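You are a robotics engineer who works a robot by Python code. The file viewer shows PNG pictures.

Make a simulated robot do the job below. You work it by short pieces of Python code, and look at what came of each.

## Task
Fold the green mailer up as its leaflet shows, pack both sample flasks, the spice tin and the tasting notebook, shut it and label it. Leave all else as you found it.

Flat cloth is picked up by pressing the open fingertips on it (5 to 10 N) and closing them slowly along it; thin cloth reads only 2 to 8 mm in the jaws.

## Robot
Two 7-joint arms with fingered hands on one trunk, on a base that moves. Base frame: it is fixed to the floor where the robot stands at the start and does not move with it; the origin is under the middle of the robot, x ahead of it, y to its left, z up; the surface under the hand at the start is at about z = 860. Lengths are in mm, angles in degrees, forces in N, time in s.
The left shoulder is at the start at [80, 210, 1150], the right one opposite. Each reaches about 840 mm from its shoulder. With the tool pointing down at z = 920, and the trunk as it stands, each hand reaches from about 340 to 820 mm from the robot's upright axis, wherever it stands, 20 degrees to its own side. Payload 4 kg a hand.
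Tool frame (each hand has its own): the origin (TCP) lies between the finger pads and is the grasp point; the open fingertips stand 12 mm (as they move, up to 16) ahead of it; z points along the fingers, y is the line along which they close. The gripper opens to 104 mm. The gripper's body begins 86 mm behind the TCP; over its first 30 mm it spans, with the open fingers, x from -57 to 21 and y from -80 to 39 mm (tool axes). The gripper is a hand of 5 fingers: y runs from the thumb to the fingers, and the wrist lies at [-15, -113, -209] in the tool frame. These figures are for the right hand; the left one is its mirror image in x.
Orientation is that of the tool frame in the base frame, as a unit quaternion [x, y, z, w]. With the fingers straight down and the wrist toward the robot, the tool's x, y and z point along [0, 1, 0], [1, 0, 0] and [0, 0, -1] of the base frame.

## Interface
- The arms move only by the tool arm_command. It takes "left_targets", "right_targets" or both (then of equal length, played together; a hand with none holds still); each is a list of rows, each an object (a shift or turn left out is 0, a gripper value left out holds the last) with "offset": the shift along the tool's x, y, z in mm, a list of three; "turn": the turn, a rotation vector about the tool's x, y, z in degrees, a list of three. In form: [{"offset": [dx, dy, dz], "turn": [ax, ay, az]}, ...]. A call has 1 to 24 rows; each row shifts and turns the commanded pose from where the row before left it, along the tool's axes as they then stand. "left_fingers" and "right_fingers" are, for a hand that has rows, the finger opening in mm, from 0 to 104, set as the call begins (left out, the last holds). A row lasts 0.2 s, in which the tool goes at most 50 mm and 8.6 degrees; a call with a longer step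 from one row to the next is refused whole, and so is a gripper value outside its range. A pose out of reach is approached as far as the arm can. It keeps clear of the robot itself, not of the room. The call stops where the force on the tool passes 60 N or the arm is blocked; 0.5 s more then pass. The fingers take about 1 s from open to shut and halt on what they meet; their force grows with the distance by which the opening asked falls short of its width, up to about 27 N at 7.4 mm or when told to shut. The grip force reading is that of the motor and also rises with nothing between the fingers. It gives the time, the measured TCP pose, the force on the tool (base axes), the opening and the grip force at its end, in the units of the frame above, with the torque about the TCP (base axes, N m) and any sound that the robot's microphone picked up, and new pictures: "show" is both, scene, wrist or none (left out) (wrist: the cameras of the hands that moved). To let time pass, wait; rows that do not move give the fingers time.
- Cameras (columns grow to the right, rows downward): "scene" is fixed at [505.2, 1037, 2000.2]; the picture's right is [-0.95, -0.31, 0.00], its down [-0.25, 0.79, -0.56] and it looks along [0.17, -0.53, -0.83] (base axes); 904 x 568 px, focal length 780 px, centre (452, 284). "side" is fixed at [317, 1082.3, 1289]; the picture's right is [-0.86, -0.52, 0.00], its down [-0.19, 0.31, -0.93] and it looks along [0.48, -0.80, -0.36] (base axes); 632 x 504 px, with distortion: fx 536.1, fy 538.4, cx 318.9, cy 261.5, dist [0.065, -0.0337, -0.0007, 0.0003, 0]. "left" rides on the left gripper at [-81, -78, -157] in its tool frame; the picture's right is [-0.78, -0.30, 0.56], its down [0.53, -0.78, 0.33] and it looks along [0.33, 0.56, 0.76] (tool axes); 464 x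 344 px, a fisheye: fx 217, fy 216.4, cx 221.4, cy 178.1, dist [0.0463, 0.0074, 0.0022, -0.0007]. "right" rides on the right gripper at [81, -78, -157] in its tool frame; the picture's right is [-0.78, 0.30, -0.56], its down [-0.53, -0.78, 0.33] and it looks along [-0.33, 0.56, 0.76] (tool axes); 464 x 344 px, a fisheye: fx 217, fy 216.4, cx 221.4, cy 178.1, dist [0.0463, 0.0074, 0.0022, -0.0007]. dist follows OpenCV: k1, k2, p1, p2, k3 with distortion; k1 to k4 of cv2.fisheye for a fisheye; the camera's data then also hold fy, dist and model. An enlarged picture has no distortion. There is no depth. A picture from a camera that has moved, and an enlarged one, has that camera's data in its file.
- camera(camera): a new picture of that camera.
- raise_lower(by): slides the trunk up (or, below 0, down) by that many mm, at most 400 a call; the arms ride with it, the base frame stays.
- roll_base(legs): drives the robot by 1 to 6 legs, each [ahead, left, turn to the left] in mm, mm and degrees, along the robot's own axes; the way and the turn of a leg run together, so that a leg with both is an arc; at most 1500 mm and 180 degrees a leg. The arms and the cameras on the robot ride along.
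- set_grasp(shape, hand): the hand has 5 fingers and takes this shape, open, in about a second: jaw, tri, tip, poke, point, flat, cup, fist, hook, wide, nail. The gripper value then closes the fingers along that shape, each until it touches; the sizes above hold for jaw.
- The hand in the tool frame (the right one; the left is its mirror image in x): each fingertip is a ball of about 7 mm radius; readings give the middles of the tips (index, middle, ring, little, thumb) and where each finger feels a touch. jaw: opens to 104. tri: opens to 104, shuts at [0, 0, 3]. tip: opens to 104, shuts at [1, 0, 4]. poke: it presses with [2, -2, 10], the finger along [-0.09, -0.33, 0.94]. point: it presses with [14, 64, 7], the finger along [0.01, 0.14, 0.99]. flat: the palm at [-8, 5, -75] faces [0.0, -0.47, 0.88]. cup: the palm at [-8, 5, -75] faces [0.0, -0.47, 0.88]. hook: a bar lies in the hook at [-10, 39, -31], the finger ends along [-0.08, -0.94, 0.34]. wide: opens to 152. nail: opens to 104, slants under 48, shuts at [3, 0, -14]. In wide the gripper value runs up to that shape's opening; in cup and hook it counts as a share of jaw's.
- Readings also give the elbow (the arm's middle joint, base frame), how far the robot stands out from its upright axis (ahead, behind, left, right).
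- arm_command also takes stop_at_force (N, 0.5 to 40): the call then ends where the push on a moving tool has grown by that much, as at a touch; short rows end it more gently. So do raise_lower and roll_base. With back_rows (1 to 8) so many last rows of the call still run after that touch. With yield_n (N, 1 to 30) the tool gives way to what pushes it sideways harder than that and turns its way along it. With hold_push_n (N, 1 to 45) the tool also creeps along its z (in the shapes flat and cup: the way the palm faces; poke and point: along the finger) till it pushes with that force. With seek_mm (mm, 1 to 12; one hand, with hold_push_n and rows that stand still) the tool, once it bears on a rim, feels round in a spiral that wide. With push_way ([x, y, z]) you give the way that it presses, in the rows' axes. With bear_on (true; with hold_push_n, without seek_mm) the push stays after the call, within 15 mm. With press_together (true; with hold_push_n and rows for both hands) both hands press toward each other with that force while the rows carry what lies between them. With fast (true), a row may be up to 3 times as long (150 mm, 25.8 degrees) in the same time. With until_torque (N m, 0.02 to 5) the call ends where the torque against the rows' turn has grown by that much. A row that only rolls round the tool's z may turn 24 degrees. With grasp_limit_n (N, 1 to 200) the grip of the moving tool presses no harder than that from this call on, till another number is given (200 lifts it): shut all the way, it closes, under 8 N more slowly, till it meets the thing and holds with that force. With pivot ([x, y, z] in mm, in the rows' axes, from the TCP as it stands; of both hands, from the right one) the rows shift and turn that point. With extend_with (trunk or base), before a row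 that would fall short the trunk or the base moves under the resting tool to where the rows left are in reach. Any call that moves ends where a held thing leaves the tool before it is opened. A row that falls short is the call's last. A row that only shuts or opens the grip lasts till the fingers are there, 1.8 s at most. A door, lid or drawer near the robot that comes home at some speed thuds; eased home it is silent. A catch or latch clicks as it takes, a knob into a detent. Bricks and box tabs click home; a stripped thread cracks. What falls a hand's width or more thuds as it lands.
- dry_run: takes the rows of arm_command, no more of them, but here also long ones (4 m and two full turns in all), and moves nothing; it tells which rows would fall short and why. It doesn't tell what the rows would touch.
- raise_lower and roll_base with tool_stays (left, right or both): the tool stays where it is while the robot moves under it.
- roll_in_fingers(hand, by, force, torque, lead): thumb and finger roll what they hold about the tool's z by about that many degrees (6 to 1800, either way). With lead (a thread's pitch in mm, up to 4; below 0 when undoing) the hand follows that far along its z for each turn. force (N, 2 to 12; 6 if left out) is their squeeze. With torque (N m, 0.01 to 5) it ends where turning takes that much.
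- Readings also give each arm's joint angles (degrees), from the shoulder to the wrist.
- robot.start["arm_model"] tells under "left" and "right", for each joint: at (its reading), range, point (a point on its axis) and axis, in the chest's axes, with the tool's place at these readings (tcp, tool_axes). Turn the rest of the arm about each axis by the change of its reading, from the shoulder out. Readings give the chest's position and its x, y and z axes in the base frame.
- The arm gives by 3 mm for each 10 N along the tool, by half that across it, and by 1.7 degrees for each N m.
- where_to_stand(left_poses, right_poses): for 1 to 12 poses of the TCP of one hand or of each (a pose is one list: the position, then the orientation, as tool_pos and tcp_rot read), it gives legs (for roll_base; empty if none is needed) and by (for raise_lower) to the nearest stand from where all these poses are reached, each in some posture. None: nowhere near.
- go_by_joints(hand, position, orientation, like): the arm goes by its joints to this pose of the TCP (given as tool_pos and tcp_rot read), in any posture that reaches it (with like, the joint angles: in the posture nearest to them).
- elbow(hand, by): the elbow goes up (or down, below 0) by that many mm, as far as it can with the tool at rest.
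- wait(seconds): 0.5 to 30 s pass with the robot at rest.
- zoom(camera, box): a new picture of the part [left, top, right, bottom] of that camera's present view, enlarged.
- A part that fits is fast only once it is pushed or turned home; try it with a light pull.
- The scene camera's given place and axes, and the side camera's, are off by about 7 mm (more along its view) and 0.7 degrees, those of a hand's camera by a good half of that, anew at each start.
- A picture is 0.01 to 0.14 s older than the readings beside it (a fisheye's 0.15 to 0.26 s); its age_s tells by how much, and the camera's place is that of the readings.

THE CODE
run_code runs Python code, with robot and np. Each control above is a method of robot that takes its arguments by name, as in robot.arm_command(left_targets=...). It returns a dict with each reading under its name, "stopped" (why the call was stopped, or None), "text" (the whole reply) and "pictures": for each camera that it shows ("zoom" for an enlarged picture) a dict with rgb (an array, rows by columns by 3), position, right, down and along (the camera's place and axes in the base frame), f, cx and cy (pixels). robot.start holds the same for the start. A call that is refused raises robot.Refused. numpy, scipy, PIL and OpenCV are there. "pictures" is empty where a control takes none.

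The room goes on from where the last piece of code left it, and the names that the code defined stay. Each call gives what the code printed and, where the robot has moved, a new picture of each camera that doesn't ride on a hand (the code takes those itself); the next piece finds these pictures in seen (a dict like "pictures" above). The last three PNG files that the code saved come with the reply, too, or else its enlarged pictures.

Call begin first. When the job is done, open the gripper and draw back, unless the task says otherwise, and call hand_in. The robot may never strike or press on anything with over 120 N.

Request:
begin()

```text
The code runs in /workdir/runs/start0.
time_s: 0.0
left_tool_pos: [413.4, 378.0, 1066.1]
left_tcp_rot: [0.707, 0.707, -0.002, -0.001]
left_wrist_force: [1.3, 0.0, -0.5]
left_torque: [-0.01, -0.01, 0.01]
left_width: 103.6
left_grasp_force: 0.0
left_shape: jaw
left_fingertips: [[-6.4, 59.1, 2.2], [10.9, 59.5, 3.5], [28.4, 60.2, 0.9], [42.5, 56.8, -19.5], [0.1, -58.9, 2.2]]
left_joint angles: [67.4, 66.0, -30.9, 110.2, 62.8, -115.4, 11.1]
left_elbow: [171.5, 462.4, 1012.6]
right_tool_pos: [460.8, 33.1, 992.8]
right_tcp_rot: [0.707, 0.707, -0.001, 0.0]
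right_wrist_force: [0.0, -0.4, 0.6]
right_torque: [0.01, 0.01, -0.01]
right_width: 103.4
right_grasp_force: 0.0
right_shape: jaw
right_fingertips: [[6.4, 58.2, 3.6], [-10.8, 58.5, 3.9], [-28.3, 59.4, 0.1], [-42.9, 57.8, -18.9], [-0.3, -59.2, 2.2]]
right_joint angles: [-43.8, 48.7, 4.4, 100.2, -29.1, -115.2, 19.5]
right_elbow: [230.9, -62.3, 937.5]
trunk travel left (down, up): [-525.0, 315.0]
robot x, y, heading: [1.6, -4.0, -0.1]
stands out: [539.0, 270.0, 531.0, 299.0]
chest position: [2.4, 2.4, 1149.8]
chest axes: [[1.0, 0.0, -0.0022], [0.0, 1.0, -0.0016], [0.0022, 0.0016, 1.0]]
at 0 s; pictures: scene, side
```

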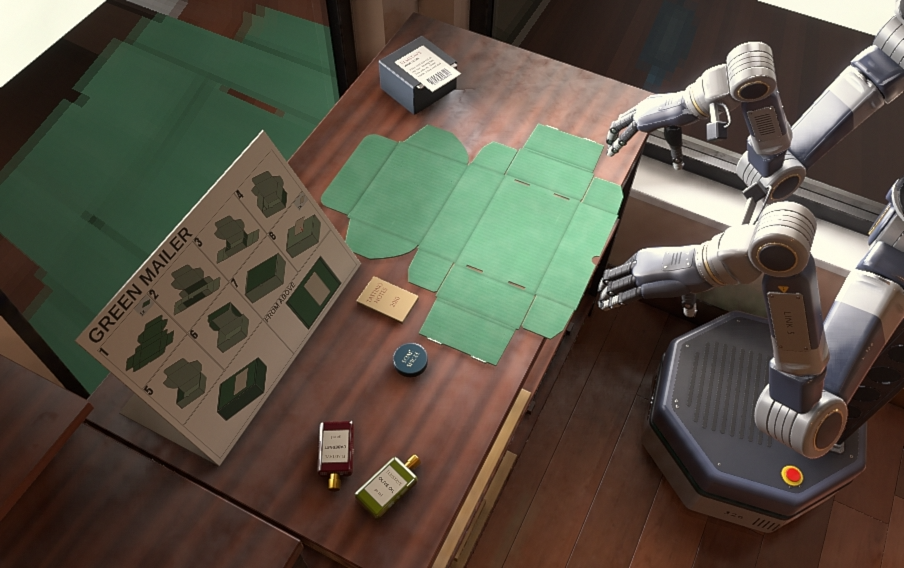

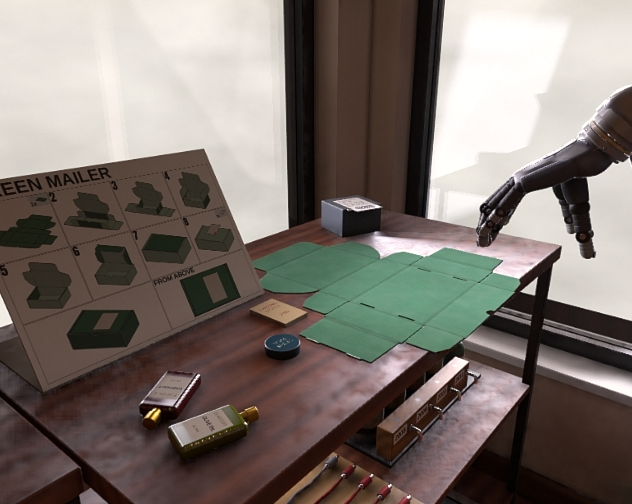

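```python
import numpy as np, cv2
from PIL import Image
print(robot.start.keys())
print(robot.start['arm_model'])
def save(p,name):
    Image.fromarray(p['rgb']).save(name)
r=robot.zoom(camera='side',box=[0,130,280,400]); save(r['pictures']['zoom'],'a.png')
print(r['text'])
r=robot.zoom(camera='scene',box=[70,120,370,470]); save(r['pictures']['zoom'],'b.png')
r=robot.zoom(camera='scene',box=[310,100,640,380]); save(r['pictures']['zoom'],'c.png')
print({k:v for k,v in r['pictures']['zoom'].items() if k!='rgb'}, r['pictures']['zoom']['rgb'].shape)
```

```text
dict_keys(['stopped', 'text', 'time_s', 'left_tool_pos', 'left_tcp_rot', 'left_wrist_force', 'left_torque', 'left_width', 'left_grasp_force', 'left_shape', 'left_fingertips', 'left_joint angles', 'left_elbow', 'right_tool_pos', 'right_tcp_rot', 'right_wrist_force', 'right_torque', 'right_width', 'right_grasp_force', 'right_shape', 'right_fingertips', 'right_joint angles', 'right_elbow', 'trunk travel left (down, up)', 'robot x, y, heading', 'stands out', 'chest position', 'chest axes', 'pictures', 'arm_model'])
{'left': {'at': [67.43, 66.01, -30.93, 110.22, 62.76, -115.35, 11.11], 'range': [[-107.0, 107.0], [-66.0, 124.0], [-147.0, 147.0], [2.0, 147.0], [-164.0, 164.0], [-115.0, 115.0], [-172.0, 172.0]], 'point': [[77.3, 208.0, 70.6], [77.5, 208.1, 0.6], [109.1, 284.1, -35.8], [170.8, 458.9, -136.4], [203.0, 425.4, -50.1], [294.4, 389.5, 128.7], [336.7, 389.6, 72.9]], 'axis': [[-0.0022, -0.0016, 1.0], [0.9234, -0.3838, 0.0014], [-0.3515, -0.8443, 0.4045], [0.7129, -0.5214, -0.4689], [-0.448, 0.1759, -0.8766], [-0.1535, -0.981, -0.1184], [-0.6042, -0.0017, 0.7969]], 'slides': [False, False, False, False, False, False, False], 'tcp': [408.5, 374.9, -80.2], 'tool_axes': [[-0.0001, 1.0, 0.002], [1.0, 0.0001, 0.0029], [0.0029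, 0.002, -1.0]]}, 'right': {'at': [-43.82, 48.69, 4.37, 100.18, -29.1, -115.23, 19.52], 'range': [[-107.0, 107.0], [-66.0, 124.0], [-147.0, 147.0], [2.0, 147.0], [-164.0, 164.0], [-115.0, 115.0], [-172.0, 172.0]], 'point': [[77.3, -212.0, 69.9], [77.5, -211.9, -0.1], [126.4, -165.0, -59.3], [230.0, -63.5, -212.5], [257.9, -46.3, -120.1], [343.9, 15.2, 54.4], [386.2, 15.3, -1.4]], 'axis': [[0.0022, 0.0016, -1.0], [0.6924, -0.7215, 0.0003], [0.5434, 0.5212, -0.6581], [0.6543, -0.7541, -0.057], [0.4217, 0.3012, 0.8553], [0.2664, -0.9427, 0.2007], [0.6044, 0.0012, -0.7967]], 'slides': [False, False, False, False, False, False, False], 'tcp': [458.1, 30.5, -154.5], 'tool_axes': [[-0.0001, 1.0, 0.0014], [1.0, 0.0001, 0.0032], [0.0032, 0.0014, -1.0]]}}
1.88 times; it has an f, cx and cy of its own
{'position': array([ 505.2, 1037. , 2000.2]), 'right': array([-0.9517, -0.307 ,  0.    ]), 'down': array([-0.2541,  0.7875, -0.5615]), 'along': array([ 0.1724, -0.5344, -0.8275]), 'f': 1582.9, 'cx': 405.3, 'cy': 373.3, 'age_s': 0.12} (568, 904, 3)
at 0 s; pictures: a.png, b.png, c.png
```

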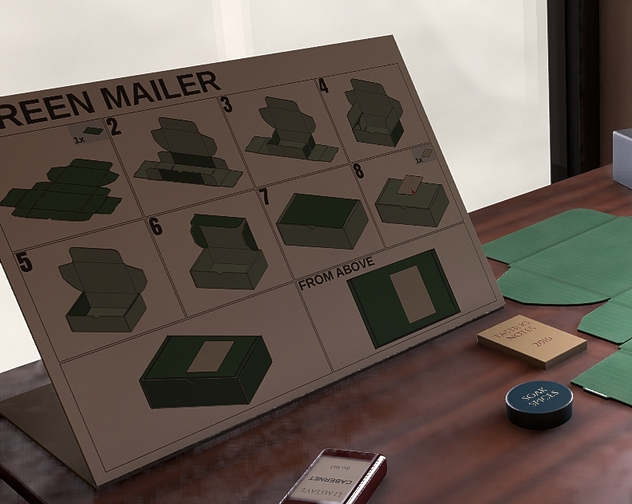

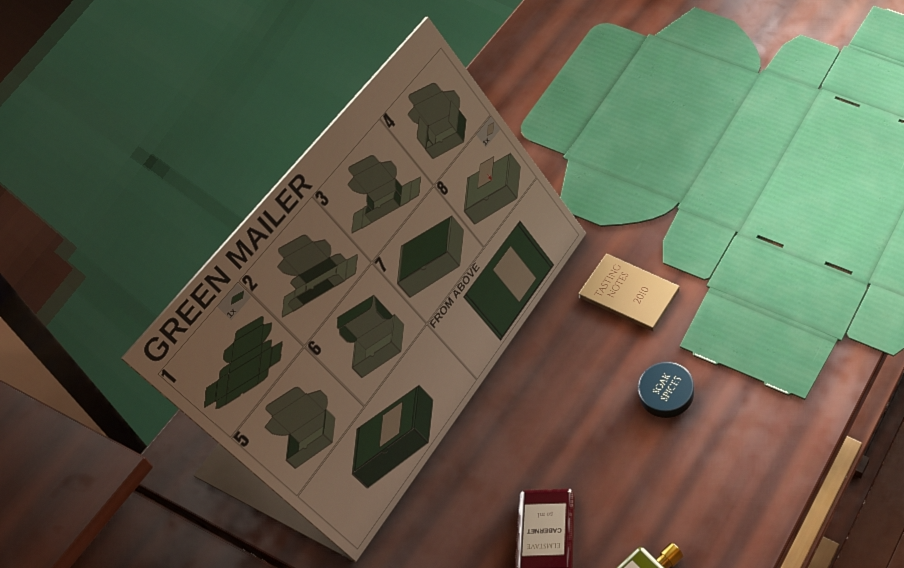

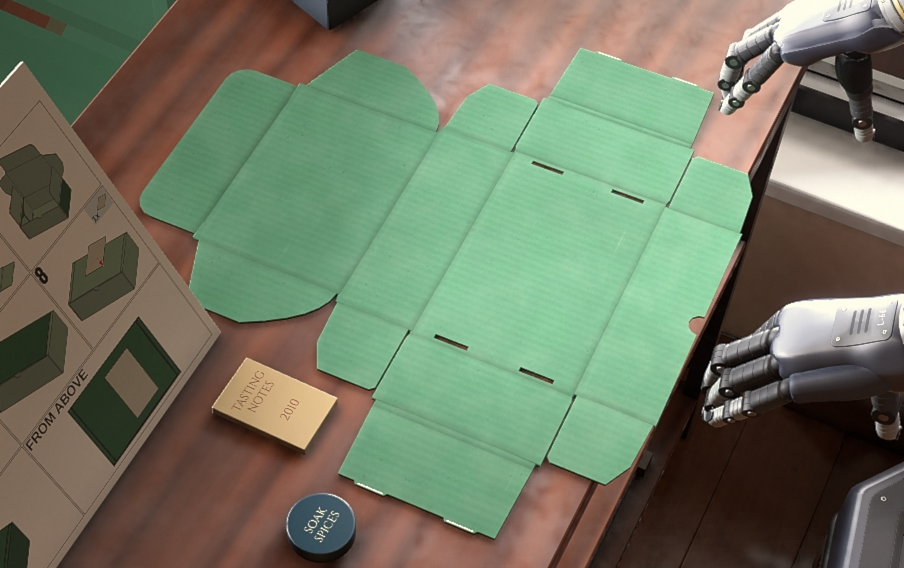

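```python
def bright(a,g=1.0):
    a=a.astype(np.float32)/255
    return (np.clip(a*g,0,1)**0.8*255).astype(np.uint8)
def zs(cam,box,name,g=1.0):
    r=robot.zoom(camera=cam,box=box); p=r['pictures']['zoom']
    Image.fromarray(bright(p['rgb'],g) if g!=1 else p['rgb']).save(name); return p
zs('side',[0,175,125,275],'a.png',2.2)
zs('side',[115,160,240,260],'b.png',2.2)
zs('side',[15,235,150,340],'c.png',2.2)
```

```text
at 0 s; pictures: a.png, b.png, c.png
```

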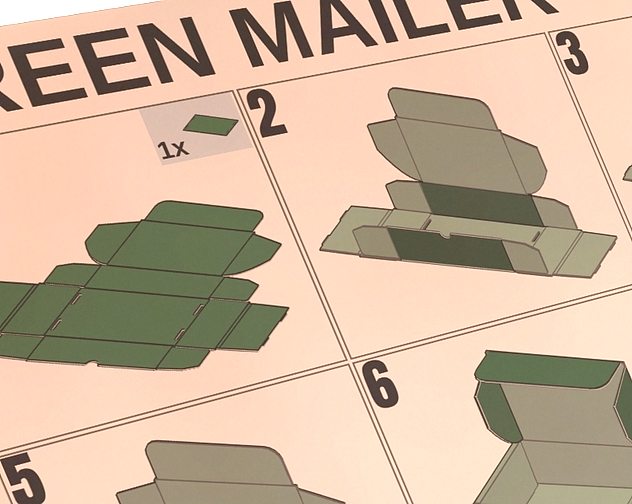

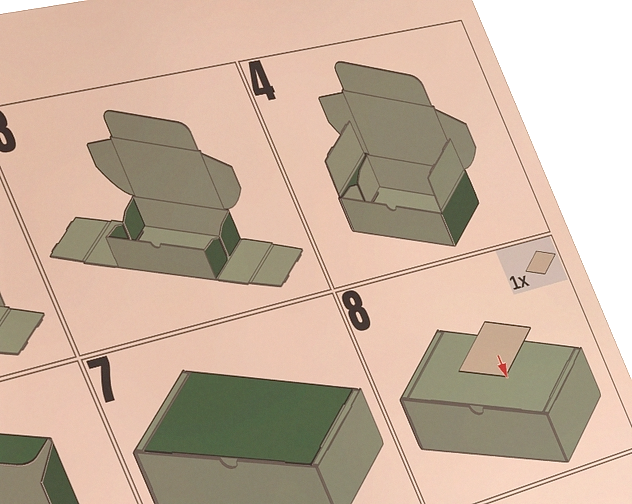

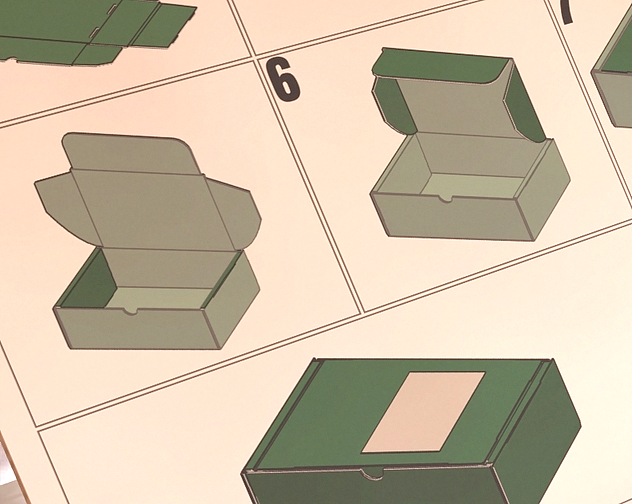

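```python
zs('side',[135,245,265,345],'a.png',2.2)
zs('scene',[360,25,480,125],'b.png',1.0)
zs('side',[305,180,405,250],'c.png',1.3)
```

```text
at 0 s; pictures: a.png, b.png, c.png
```

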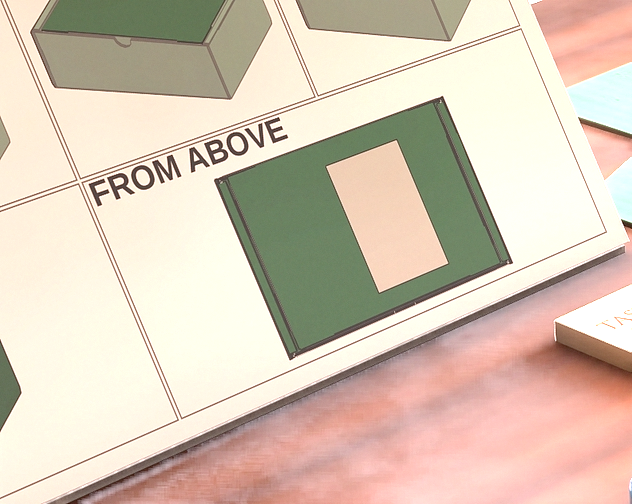

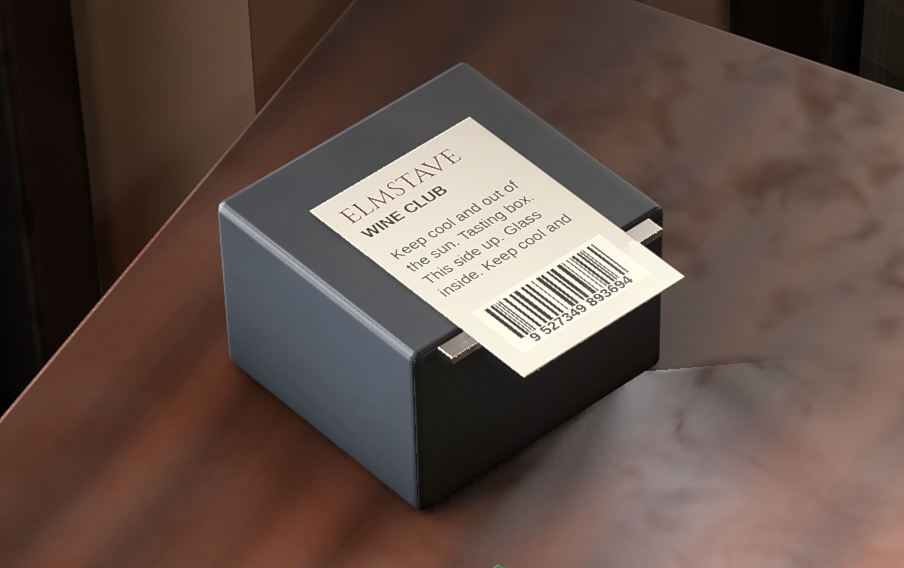

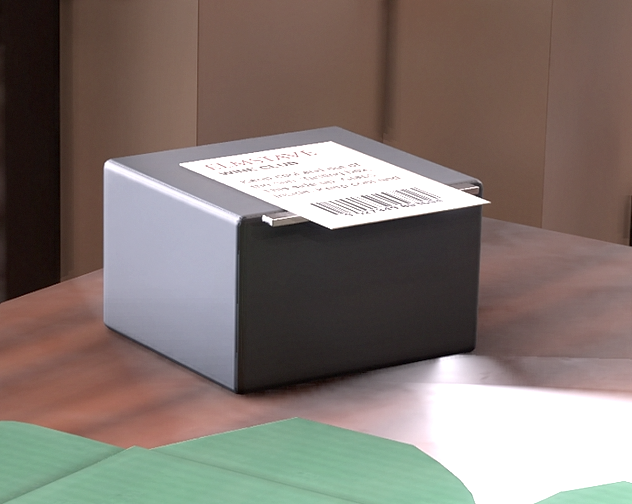

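```python
from scipy.spatial.transform import Rotation as Rot
def ray(p,u,v):
    if 'dist' in p and p.get('dist') is not None and len(p['dist']):
        K=np.array([[p['f'],0,p['cx']],[0,p.get('fy',p['f']),p['cy']],[0,0,1.]])
        pt=np.array([[[u,v]]],float)
        if len(p['dist'])==4: x,y=cv2.fisheye.undistortPoints(pt,K,np.array(p['dist'],float))[0,0]
        else: x,y=cv2.undistortPoints(pt,K,np.array(p['dist'],float))[0,0]
    else:
        x=(u-p['cx'])/p['f']; y=(v-p['cy'])/p['f']
    d=np.array(p['along'])+x*np.array(p['right'])+y*np.array(p['down'])
    return np.array(p['position'],float), d/np.linalg.norm(d)
def onz(p,u,v,z=860):
    o,d=ray(p,u,v); return o+d*(z-o[2])/d[2]
def proj(p,X):
    X=np.atleast_2d(np.array(X,float))-np.array(p['position'])
    c=np.stack([X@np.array(p['right']),X@np.array(p['down']),X@np.array(p['along'])],1)
    if 'dist' in p and p.get('dist') is not None and len(p['dist']):
        K=np.array([[p['f'],0,p['cx']],[0,p.get('fy',p['f']),p['cy']],[0,0,1.]])
        if len(p['dist'])==4: return cv2.fisheye.projectPoints(c.reshape(-1,1,3),np.zeros(3),np.zeros(3),K,np.array(p['dist'],float))[0].reshape(-1,2)
        return cv2.projectPoints(c,np.zeros(3),np.zeros(3),K,np.array(p['dist'],float))[0].reshape(-1,2)
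    return np.stack([p['cx']+p['f']*c[:,0]/c[:,2],p['cy']+p['f']*c[:,1]/c[:,2]],1)
def tri(*obs):
    A=np.zeros((3,3));b=np.zeros(3)
    rs=[ray(*o) for o in obs]
    for o,d in rs:
        M=np.eye(3)-np.outer(d,d);A+=M;b+=M@o
    X=np.linalg.solve(A,b)
    return X,[round(float(np.linalg.norm(np.cross(X-o,d))),1) for o,d in rs]
def topview(p,x0,x1,y0,y1,z=860,s=1.5,grid=50,gain=1):
    # image: up = +x, left = +y
    W=int((y1-y0)*s);H=int((x1-x0)*s)
    ys=y1-(np.arange(W)+.5)/s; xs=x1-(np.arange(H)+.5)/s
    Y,X=np.meshgrid(ys,xs)
    P=np.stack([X.ravel(),Y.ravel(),np.full(X.size,z)],1)
    uv=proj(p,P).astype(np.float32).reshape(H,W,2)
    im=cv2.remap(p['rgb'],uv[...,0].copy(),uv[...,1].copy(),cv2.INTER_CUBIC)
    if gain!=1: im=bright(im,gain)
    im=np.ascontiguousarray(im)
    if grid:
        ov=im.copy()
        for x in range(int(np.ceil(x0/grid))*grid,int(x1)+1,grid):
            v=int(round((x1-x)*s-.5)); cv2.line(ov,(0,v),(W,v),(255,255,0),1); cv2.putText(im,str(x),(2,v-2),0,0.4,(255,255,255),1);cv2.putText(ov,str(x),(2,v-2),0,0.4,(255,255,255),1)
        for y in range(int(np.ceil(y0/grid))*grid,int(y1)+1,grid):
            u=int(round((y1-y)*s-.5)); cv2.line(ov,(u,0),(u,H),(255,255,0),1); cv2.putText(im,str(y),(u+2,12),0,0.4,(255,255,255),1);cv2.putText(ov,str(y),(u+2,12),0,0.4,(255,255,255),1)
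        im=cv2.addWeighted(im,.7,ov,.3,0)
    return im
def sv(im,name): Image.fromarray(im).save(name)
sc0=robot.start['pictures']['scene']; sd0=robot.start['pictures']['side']
pz=robot.zoom(camera='scene',box=[310,100,640,380])['pictures']['zoom']
sv(topview(pz,380,980,-300,330,862,1.6),'a.png')
l=robot.camera(camera='left')['pictures']['left']; r=robot.camera(camera='right')['pictures']['right']
sv(np.hstack([l['rgb'],r['rgb']]),'b.png')
sv(topview(sc0,300,1200,-500,800,860,0.9,100),'c.png')
print({k:v for k,v in l.items() if k!='rgb'})
```

```text
{'position': array([ 335.4,  297.6, 1223.2]), 'right': array([-0.2977, -0.7771, -0.5545]), 'down': array([-0.7779,  0.5341, -0.3311]), 'along': array([ 0.5535,  0.3328, -0.7635]), 'f': 217.0, 'cx': 221.4, 'cy': 178.1, 'fy': 216.4, 'dist': array([ 0.0463,  0.0074,  0.0022, -0.0007]), 'model': 'fisheye', 'age_s': 0.154}
at 0 s; pictures: a.png, b.png, c.png
```

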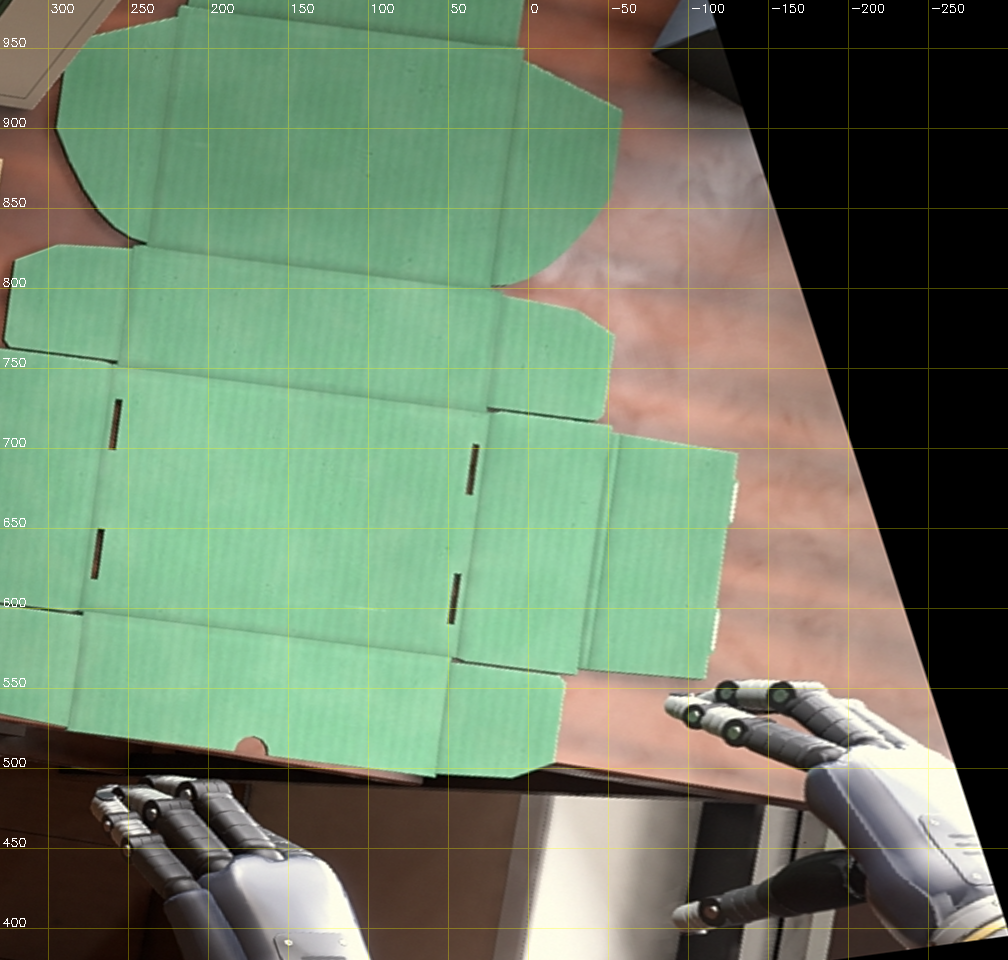

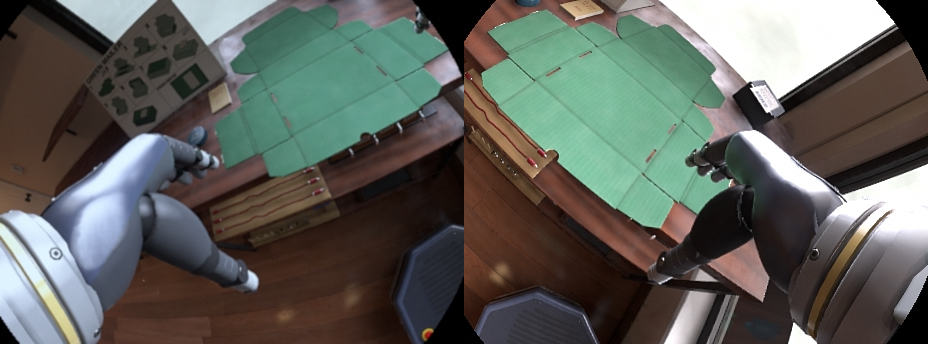

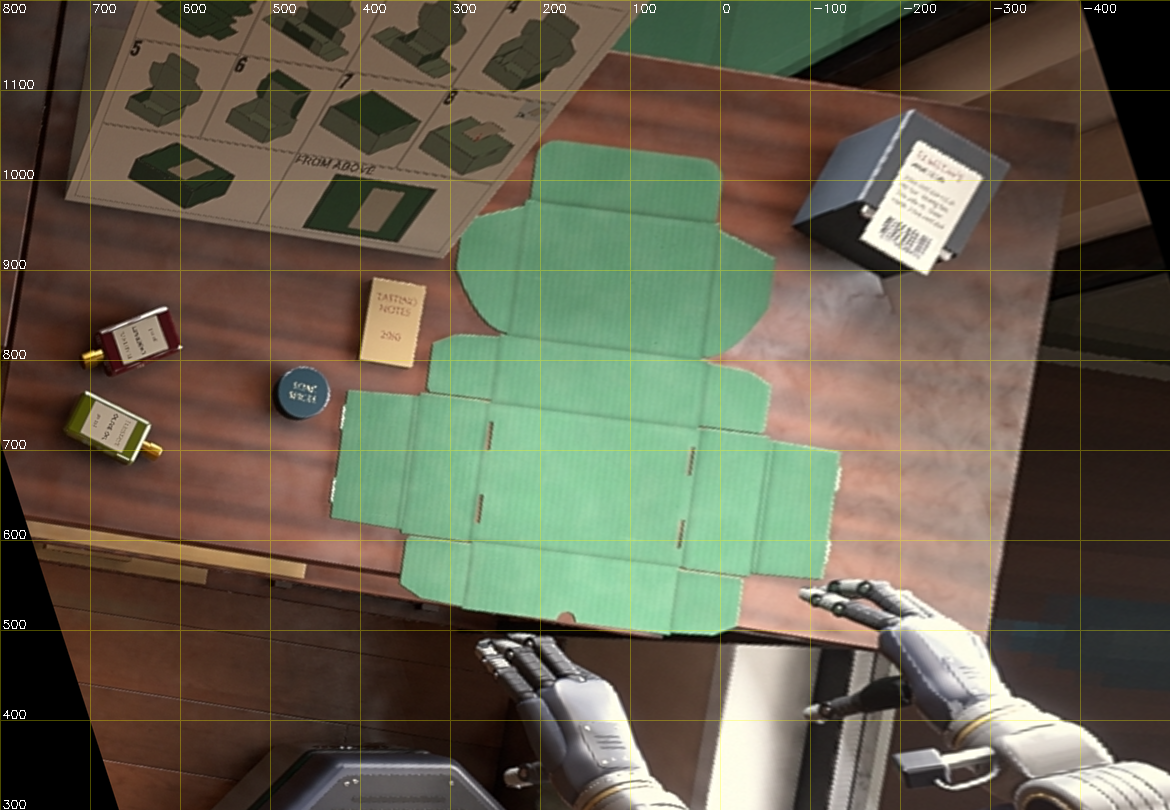

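```python
za=zs('side',[245,225,385,335],'a.png',1.2)
zb=zs('side',[290,280,430,390],'b.png',1.2)
zc=zs('side',[395,235,545,365],'c.png',1.2)
```

```text
at 0 s; pictures: a.png, b.png, c.png
```

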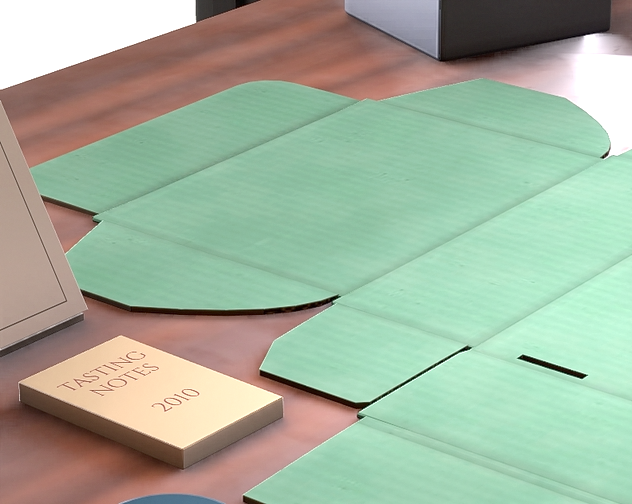

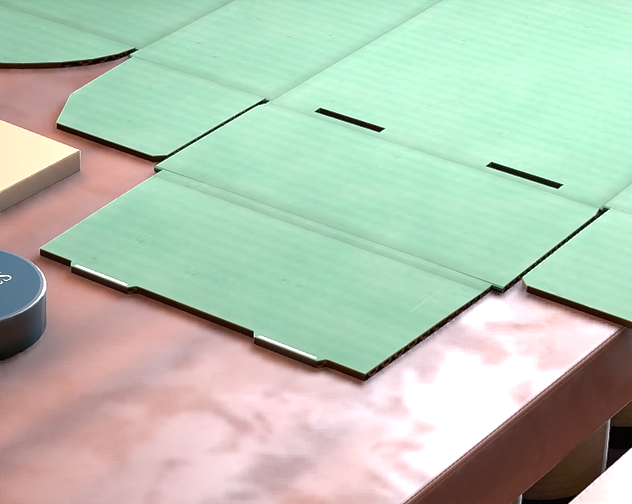

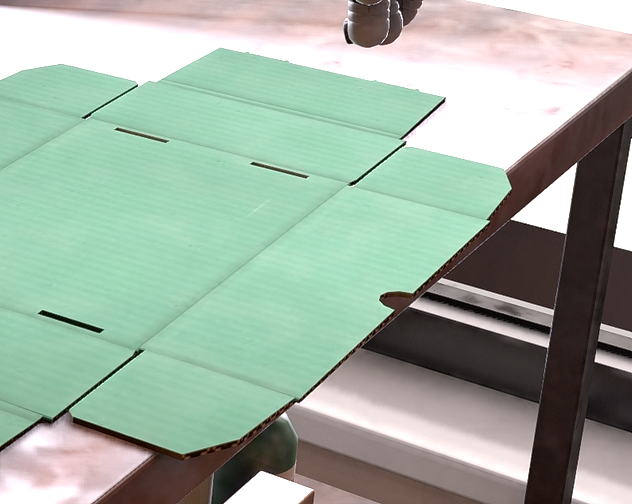

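```python
lib=r'''
import numpy as np, cv2, time
from PIL import Image
from scipy.spatial.transform import Rotation as Rot, Slerp
np.set_printoptions(precision=1,suppress=True,linewidth=160)
R0=np.array([[0,1,0],[1,0,0],[0,0,-1.]])
def Rx(a): return Rot.from_euler('x',a,degrees=True).as_matrix()
def Ry(a): return Rot.from_euler('y',a,degrees=True).as_matrix()
def Rz(a): return Rot.from_euler('z',a,degrees=True).as_matrix()
S={}
CMD={}
def upd(r):
    for k,v in r.items():
        if k not in('pictures',): S[k]=v
    return r
def pose(h):
    return np.array(S[h+'_tool_pos'],float), Rot.from_quat(S[h+'_tcp_rot']).as_matrix()
def sync(h=None):
    for k in ([h] if h else ['left','right']): CMD[k]=pose(k)
def tips(h):
    p,R=pose(h); return p+np.array(S[h+'_fingertips'])@R.T
def nrows(a,b,step,ang):
    d=np.linalg.norm(b[0]-a[0]); t=np.degrees(Rot.from_matrix(a[1].T@b[1]).magnitude())
    return max(1,int(np.ceil(max(d/step,t/ang)-1e-6)))
def interp(a,b,n):
    rv=Rot.from_matrix(a[1].T@b[1]).as_rotvec()
    return [(a[0]+(b[0]-a[0])*i/n, a[1]@Rot.from_rotvec(rv*i/n).as_matrix()) for i in range(1,n+1)]
def torows(a,ps):
    rows=[]
    for b in ps:
        rows.append({'offset':[round(float(x),3) for x in a[1].T@(b[0]-a[0])],'turn':[round(float(x),3) for x in np.degrees(Rot.from_matrix(a[1].T@b[1]).as_rotvec())]}); a=b
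    return rows
def aslist(w):
    if w is None: return None
    return [w] if isinstance(w,tuple) else list(w)
def dense(L,Rr,step,ang):
    W={h:w for h,w in (('left',aslist(L)),('right',aslist(Rr))) if w is not None}
    n=max(len(w) for w in W.values())
    for h in W: W[h]=W[h]+[W[h][-1]]*(n-len(W[h]))
    out={h:[] for h in W}; cur={h:CMD[h] for h in W}
    for i in range(n):
        k=max(nrows(cur[h],W[h][i],step,ang) for h in W)
        for h in W:
            out[h]+=interp(cur[h],W[h][i],k); cur[h]=W[h][i]
    return out
def dry(L=None,Rr=None):
    kw={}
    for h,w in (('left',aslist(L)),('right',aslist(Rr))):
        if w is not None: kw[h+'_targets']=torows(CMD[h],w)
    return robot.dry_run(**kw)['text']
def go(L=None,Rr=None,step=35,ang=7,lf=None,rf=None,quiet=False,hold=0,**kw):
    out=dense(L,Rr,step,ang)
    for h in out: out[h]+= [out[h][-1]]*hold
    n=len(next(iter(out.values())))
    for i in range(0,n,24):
        a=dict(kw)
        for h in out:
            a[h+'_targets']=torows(CMD[h],out[h][i:i+24])
        if i==0:
            if lf is not None: a['left_fingers']=lf
            if rf is not None: a['right_fingers']=rf
        r=upd(robot.arm_command(**a))
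        if r['stopped']:
            print('STOPPED:',r['stopped'])
            for h in out: sync(h)
            break
        for h in out:
            CMD[h]=out[h][i:i+24][-1]
            if 'hold_push_n' in kw or 'yield_n' in kw: sync(h)
    if not quiet:
        for h in out: st(h)
    return r
'''
open('lib0.py','w').write(lib); exec(lib)
def st(h):
    p,R=pose(h); c=CMD[h]
    print(h,'pos',p,'err',p-c[0],'aerr %.1f'%np.degrees(Rot.from_matrix(c[1].T@R).magnitude()),'F',np.array(S[h+'_wrist_force']),'w',S[h+'_width'],'q',np.round(S[h+'_joint angles']).astype(int))
upd(robot.start); sync()
r=upd(robot.raise_lower(by=170)); sync()
r=upd(robot.roll_base(legs=[[110,215,-7.2]])); sync()
print(r['text'])
```

```text
time_s: 5.0
left_tool_pos: [571.5, 529.2, 1236.8]
left_tcp_rot: [0.747, 0.665, -0.002, 0.0]
left_wrist_force: [-0.6, 0.0, -0.4]
left_torque: [0.0, -0.03, 0.0]
left_width: 103.6
left_grasp_force: 0.0
left_shape: jaw
left_fingertips: [[-6.4, 59.1, 2.2], [10.9, 59.5, 3.5], [28.4, 60.2, 0.9], [42.5, 56.8, -19.5], [0.1, -58.9, 2.2]]
left_joint angles: [67.4, 66.3, -30.8, 110.2, 63.1, -115.6, 11.4]
left_elbow: [340.6, 637.0, 1182.5]
right_tool_pos: [580.5, 182.6, 1162.4]
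right_tcp_rot: [0.747, 0.664, -0.001, 0.0]
right_wrist_force: [-0.4, 0.8, 0.3]
right_torque: [0.02, -0.02, 0.0]
right_width: 103.4
right_grasp_force: 0.1
right_shape: jaw
right_fingertips: [[6.4, 58.2, 3.6], [-10.8, 58.5, 3.9], [-28.3, 59.4, 0.1], [-42.9, 57.8, -18.9], [-0.3, -59.2, 2.2]]
right_joint angles: [-43.7, 49.0, 4.2, 100.2, -29.1, -115.6, 19.4]
right_elbow: [342.5, 113.9, 1104.0]
trunk travel left (down, up): [-693.0, 147.0]
robot x, y, heading: [118.4, 203.9, -6.9]
stands out: [539.0, 270.0, 532.0, 298.0]
chest position: [120.1, 204.1, 1317.9]
chest axes: [[0.9932, -0.1167, -0.0025], [0.1167, 0.9932, -0.0023], [0.0027, 0.002, 1.0]]
at 5 s; pictures: scene, side
```

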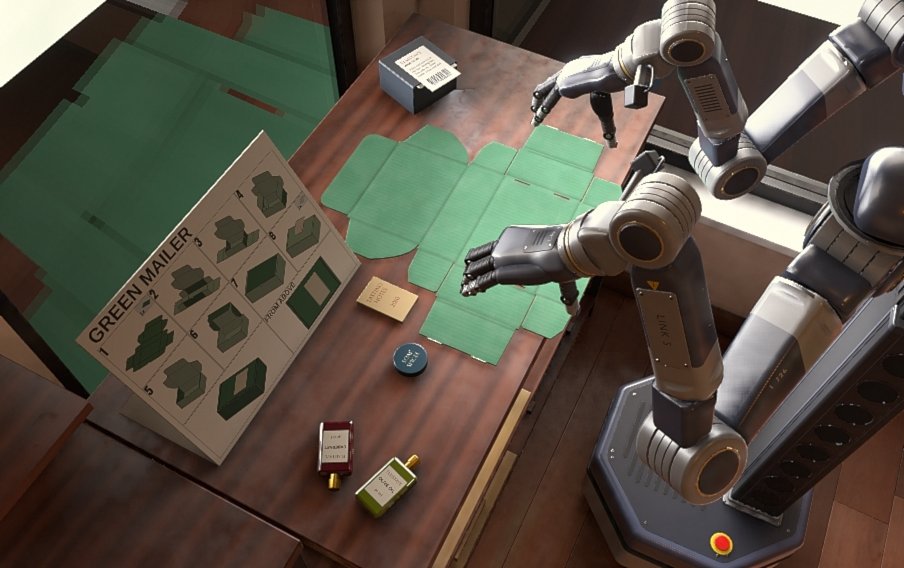

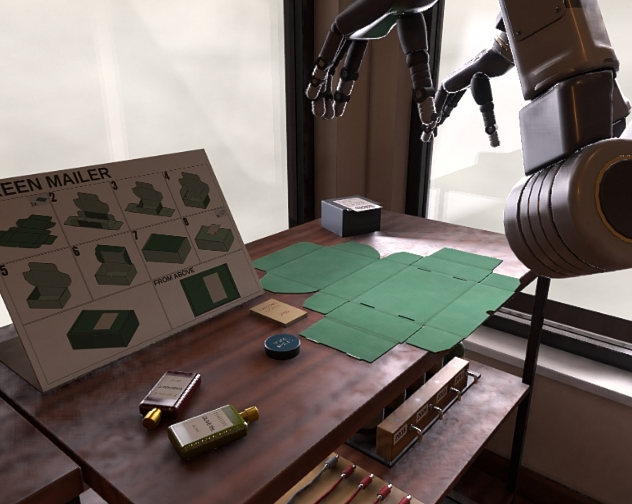

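```python
AM=robot.start['arm_model']
from scipy.optimize import least_squares
def chest(): return np.array(S['chest position'],float), np.array(S['chest axes'],float).T
def fk(h,q,ch=None):
    m=AM[h]; R=np.eye(3); t=np.zeros(3); pts=[]
    for i in range(7):
        ax=np.array(m['axis'][i]); ax=ax/np.linalg.norm(ax); pt=np.array(m['point'][i])
        pts.append(R@pt+t)
        Ri=Rot.from_rotvec(ax*np.radians(q[i]-m['at'][i])).as_matrix()
        t=R@(pt-Ri@pt)+t; R=R@Ri
    p=R@np.array(m['tcp'])+t; Rt=R@np.array(m['tool_axes']).T
    c,C=ch or chest()
    return C@p+c, C@Rt, np.array(pts)@C.T+c
for h in('left','right'):
    p,R,pts=fk(h,S[h+'_joint angles']); print(p,pose(h)[0],np.degrees(Rot.from_matrix(R.T@pose(h)[1]).magnitude()),pts[3],S[h+'_elbow'])
def ik(h,P,q0=None,ch=None,wm=0.02):
    rg=np.array(AM[h]['range']); mid=rg.mean(1); hw=(rg[:,1]-rg[:,0])/2
    q0=np.clip(np.array(S[h+'_joint angles'] if q0 is None else q0,float),rg[:,0]+1,rg[:,1]-1)
    def f(q):
        p,R,_=fk(h,q,ch)
        return np.r_[p-P[0],np.degrees(Rot.from_matrix(P[1].T@R).as_rotvec())*3,wm*10*((q-mid)/hw)**3]
    s=least_squares(f,q0,bounds=(rg[:,0],rg[:,1]),max_nfev=60)
    return s.x,np.linalg.norm(s.fun[:6])
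# work frame: box base centre on the table
BOX={'c':np.array([660.,152.,860.]),'yaw':-7.2}
def Wp(x,y,z): return BOX['c']+Rz(BOX['yaw'])@np.array([x,y,z],float)
def toW(p): return (np.array(p)-BOX['c'])@Rz(BOX['yaw'])
def ori(yaw=0,pitch=0,roll=0,spin=0): return Rz(BOX['yaw']+yaw)@Ry(-pitch)@Rx(roll)@R0@Rz(spin)
def P(x,y,z,yaw=0,pitch=0,roll=0,spin=0,pt=(0,0,0)):
    R=ori(yaw,pitch,roll,spin); return (Wp(x,y,z)-R@np.array(pt,float),R)
L=P(-20,260,150,-20,15); Rr=P(0,-60,120,20,15)
print(dry(L,Rr))
go(L,Rr)
print(S['chest position'])
```

```text
[ 568.4  528.1 1237.2] [ 571.5  529.2 1236.8] 0.12290530099363695 [ 343.4  640.2 1181.3] [340.6, 637.0, 1182.5]
[ 577.8  180.4 1164.1] [ 580.5  182.6 1162.4] 0.1083705616675477 [ 341.8  114.1 1106.1] [342.5, 113.9, 1104.0]
every row is in reach
left fingertips at the last pose, as now bent (base frame): [[719.0, 380.0, 1023.0], [728.0, 395.0, 1022.0], [736.0, 410.0, 1026.0], [736.0, 427.0, 1044.0], [621.0, 437.0, 993.0]]
right fingertips at the last pose, as now bent (base frame): [[705.0, 109.0, 994.0], [710.0, 92.0, 993.0], [713.0, 76.0, 997.0], [709.0, 59.0, 1015.0], [596.0, 78.0, 964.0]]
left pos [ 672.1  412.  1009.6] err [-0.6 -0.5 -0.4] aerr 0.1 F [-0.3  1.   0. ] w 103.6 q [ 70  27 -59 101  46 -65 -24]
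right pos [650.2  91.  981.5] err [-2.3 -1.5  1.5] aerr 0.1 F [ 0.1  1.4 -0.3] w 103.7 q [-27  14  12  98   2 -60  -6]
[118.9, 201.9, 1319.6]
at 8 s; pictures: scene, side
```

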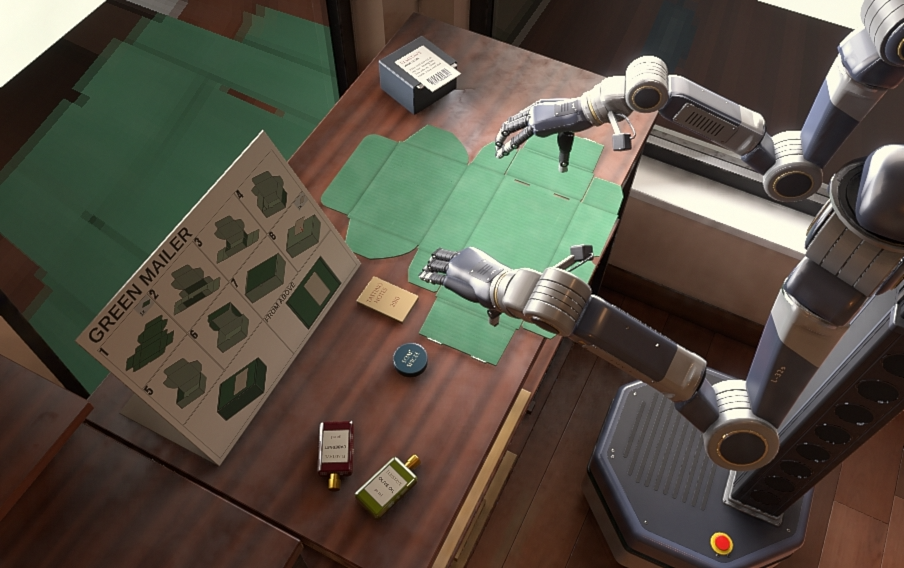

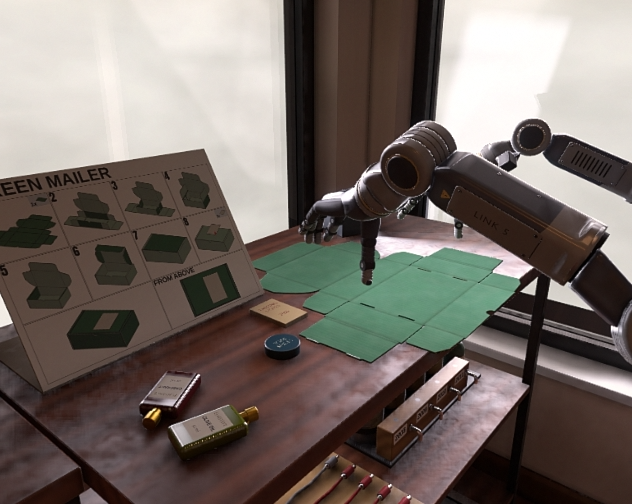

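```python
def zoomat(cam,X,half):
    base=sc0 if cam=='scene' else sd0
    u,v=proj(base,X)[0]; d=np.dot(np.array(X)-base['position'],base['along']); hp=half*base['f']/d
    H,Wd=base['rgb'].shape[:2]; a=Wd/H
    box=[max(0,u-hp*a),max(0,v-hp),min(Wd,u+hp*a),min(H,v+hp)]
    return robot.zoom(camera=cam,box=[int(round(b)) for b in box])['pictures']['zoom']
def shape(h,s):
    r=upd(robot.set_grasp(shape=s,hand=h)); print(h,s,S[h+'_fingertips'],S[h+'_width']); return r
LPARK=P(-190,420,330,0,15)
Rr=P(0,0,80,27,0)
print(dry(LPARK,Rr))
go(LPARK,Rr)
ims=[];SH={}
def mark(p,X,im=None,r=7,col=(255,0,0)):
    im=np.ascontiguousarray(p['rgb'].copy()) if im is None else im
    for x in np.atleast_2d(X):
        u,v=proj(p,x)[0]; d=np.dot(x-p['position'],p['along'])
        cv2.circle(im,(int(round(u*8)),int(round(v*8))),max(8,int(r*p['f']/d*8)),col,1,cv2.LINE_AA,3)
    return im
for s in ['jaw','poke','point','flat','nail','hook']:
    shape('right',s)
    if s=='nail': go(None,CMD['right'],rf=30,hold=4); print(S['right_fingertips'])
    p=zoomat('side',pose('right')[0]+[0,0,50],105); SH[s]=(p,pose('right'),tips('right'))
    ims.append(mark(p,tips('right'),np.ascontiguousarray(bright(p['rgb'],1.5))))
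sv(np.hstack(ims[:2]),'a.png');sv(np.hstack(ims[2:4]),'b.png');sv(np.hstack(ims[4:]),'c.png')
```

```text
every row is in reach
left fingertips at the last pose, as now bent (base frame): [[578.0, 578.0, 1203.0], [581.0, 595.0, 1202.0], [583.0, 612.0, 1206.0], [578.0, 628.0, 1224.0], [466.0, 599.0, 1173.0]]
right fingertips at the last pose, as now bent (base frame): [[711.0, 175.0, 938.0], [718.0, 160.0, 937.0], [724.0, 144.0, 941.0], [727.0, 129.0, 960.0], [603.0, 130.0, 939.0]]
left pos [ 525.4  589.9 1191. ] err [ 1.3 -2.6  1. ] aerr 0.3 F [0.4 0.8 0.1] w 103.6 q [ 95  47 -35 119  70 -98 -10]
right pos [658.4 151.6 941.8] err [-1.6 -0.4  1.8] aerr 0.2 F [-0.9 -0.7  1.1] w 103.7 q [-30  28   9  80   0 -70  -6]
right jaw [[6.4, 58.2, 3.6], [-10.8, 58.5, 3.9], [-28.3, 59.4, 0.1], [-42.9, 57.8, -18.9], [-0.3, -59.2, 2.2]] 103.7
right poke [[2.6, -5.1, 1.1], [-9.2, -4.5, -45.6], [-25.0, -7.1, -49.7], [-37.9, -8.3, -56.0], [15.9, 4.0, -35.9]] 0.0
right point [[12.7, 60.6, 1.7], [-10.2, -8.1, -52.0], [-25.9, -9.8, -58.7], [-36.8, -12.2, -58.8], [17.6, 32.1, -25.8]] 0.0
right flat [[11.0, 92.5, -19.5], [-10.9, 102.0, -15.3], [-32.0, 89.2, -15.1], [-56.8, 63.6, -25.4], [41.8, 53.6, -46.0]] 0.0
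right nail [[0.7, 58.1, 1.7], [-9.1, -3.4, -42.5], [-25.1, -7.2, -49.0], [-37.8, -8.5, -55.9], [8.7, -49.7, 4.1]] 99.6
right pos [658.5 151.6 941.8] err [-1.5 -0.4  1.8] aerr 0.2 F [-0.5 -0.3  0. ] w 30.2 q [-30  28   9  80   0 -70  -6]
[[2.2, 23.4, -14.2], [-8.6, -4.4, -47.0], [-24.9, -7.1, -54.7], [-37.0, -8.0, -61.5], [1.4, -22.1, -15.6]]
right hook [[8.1, 34.6, -15.0], [-10.9, 38.9, -8.4], [-29.0, 33.1, -15.3], [-47.5, 24.3, -28.6], [49.6, 48.8, -41.9]] 40.1
at 20 s; pictures: scene, side, a.png, b.png, c.png
```

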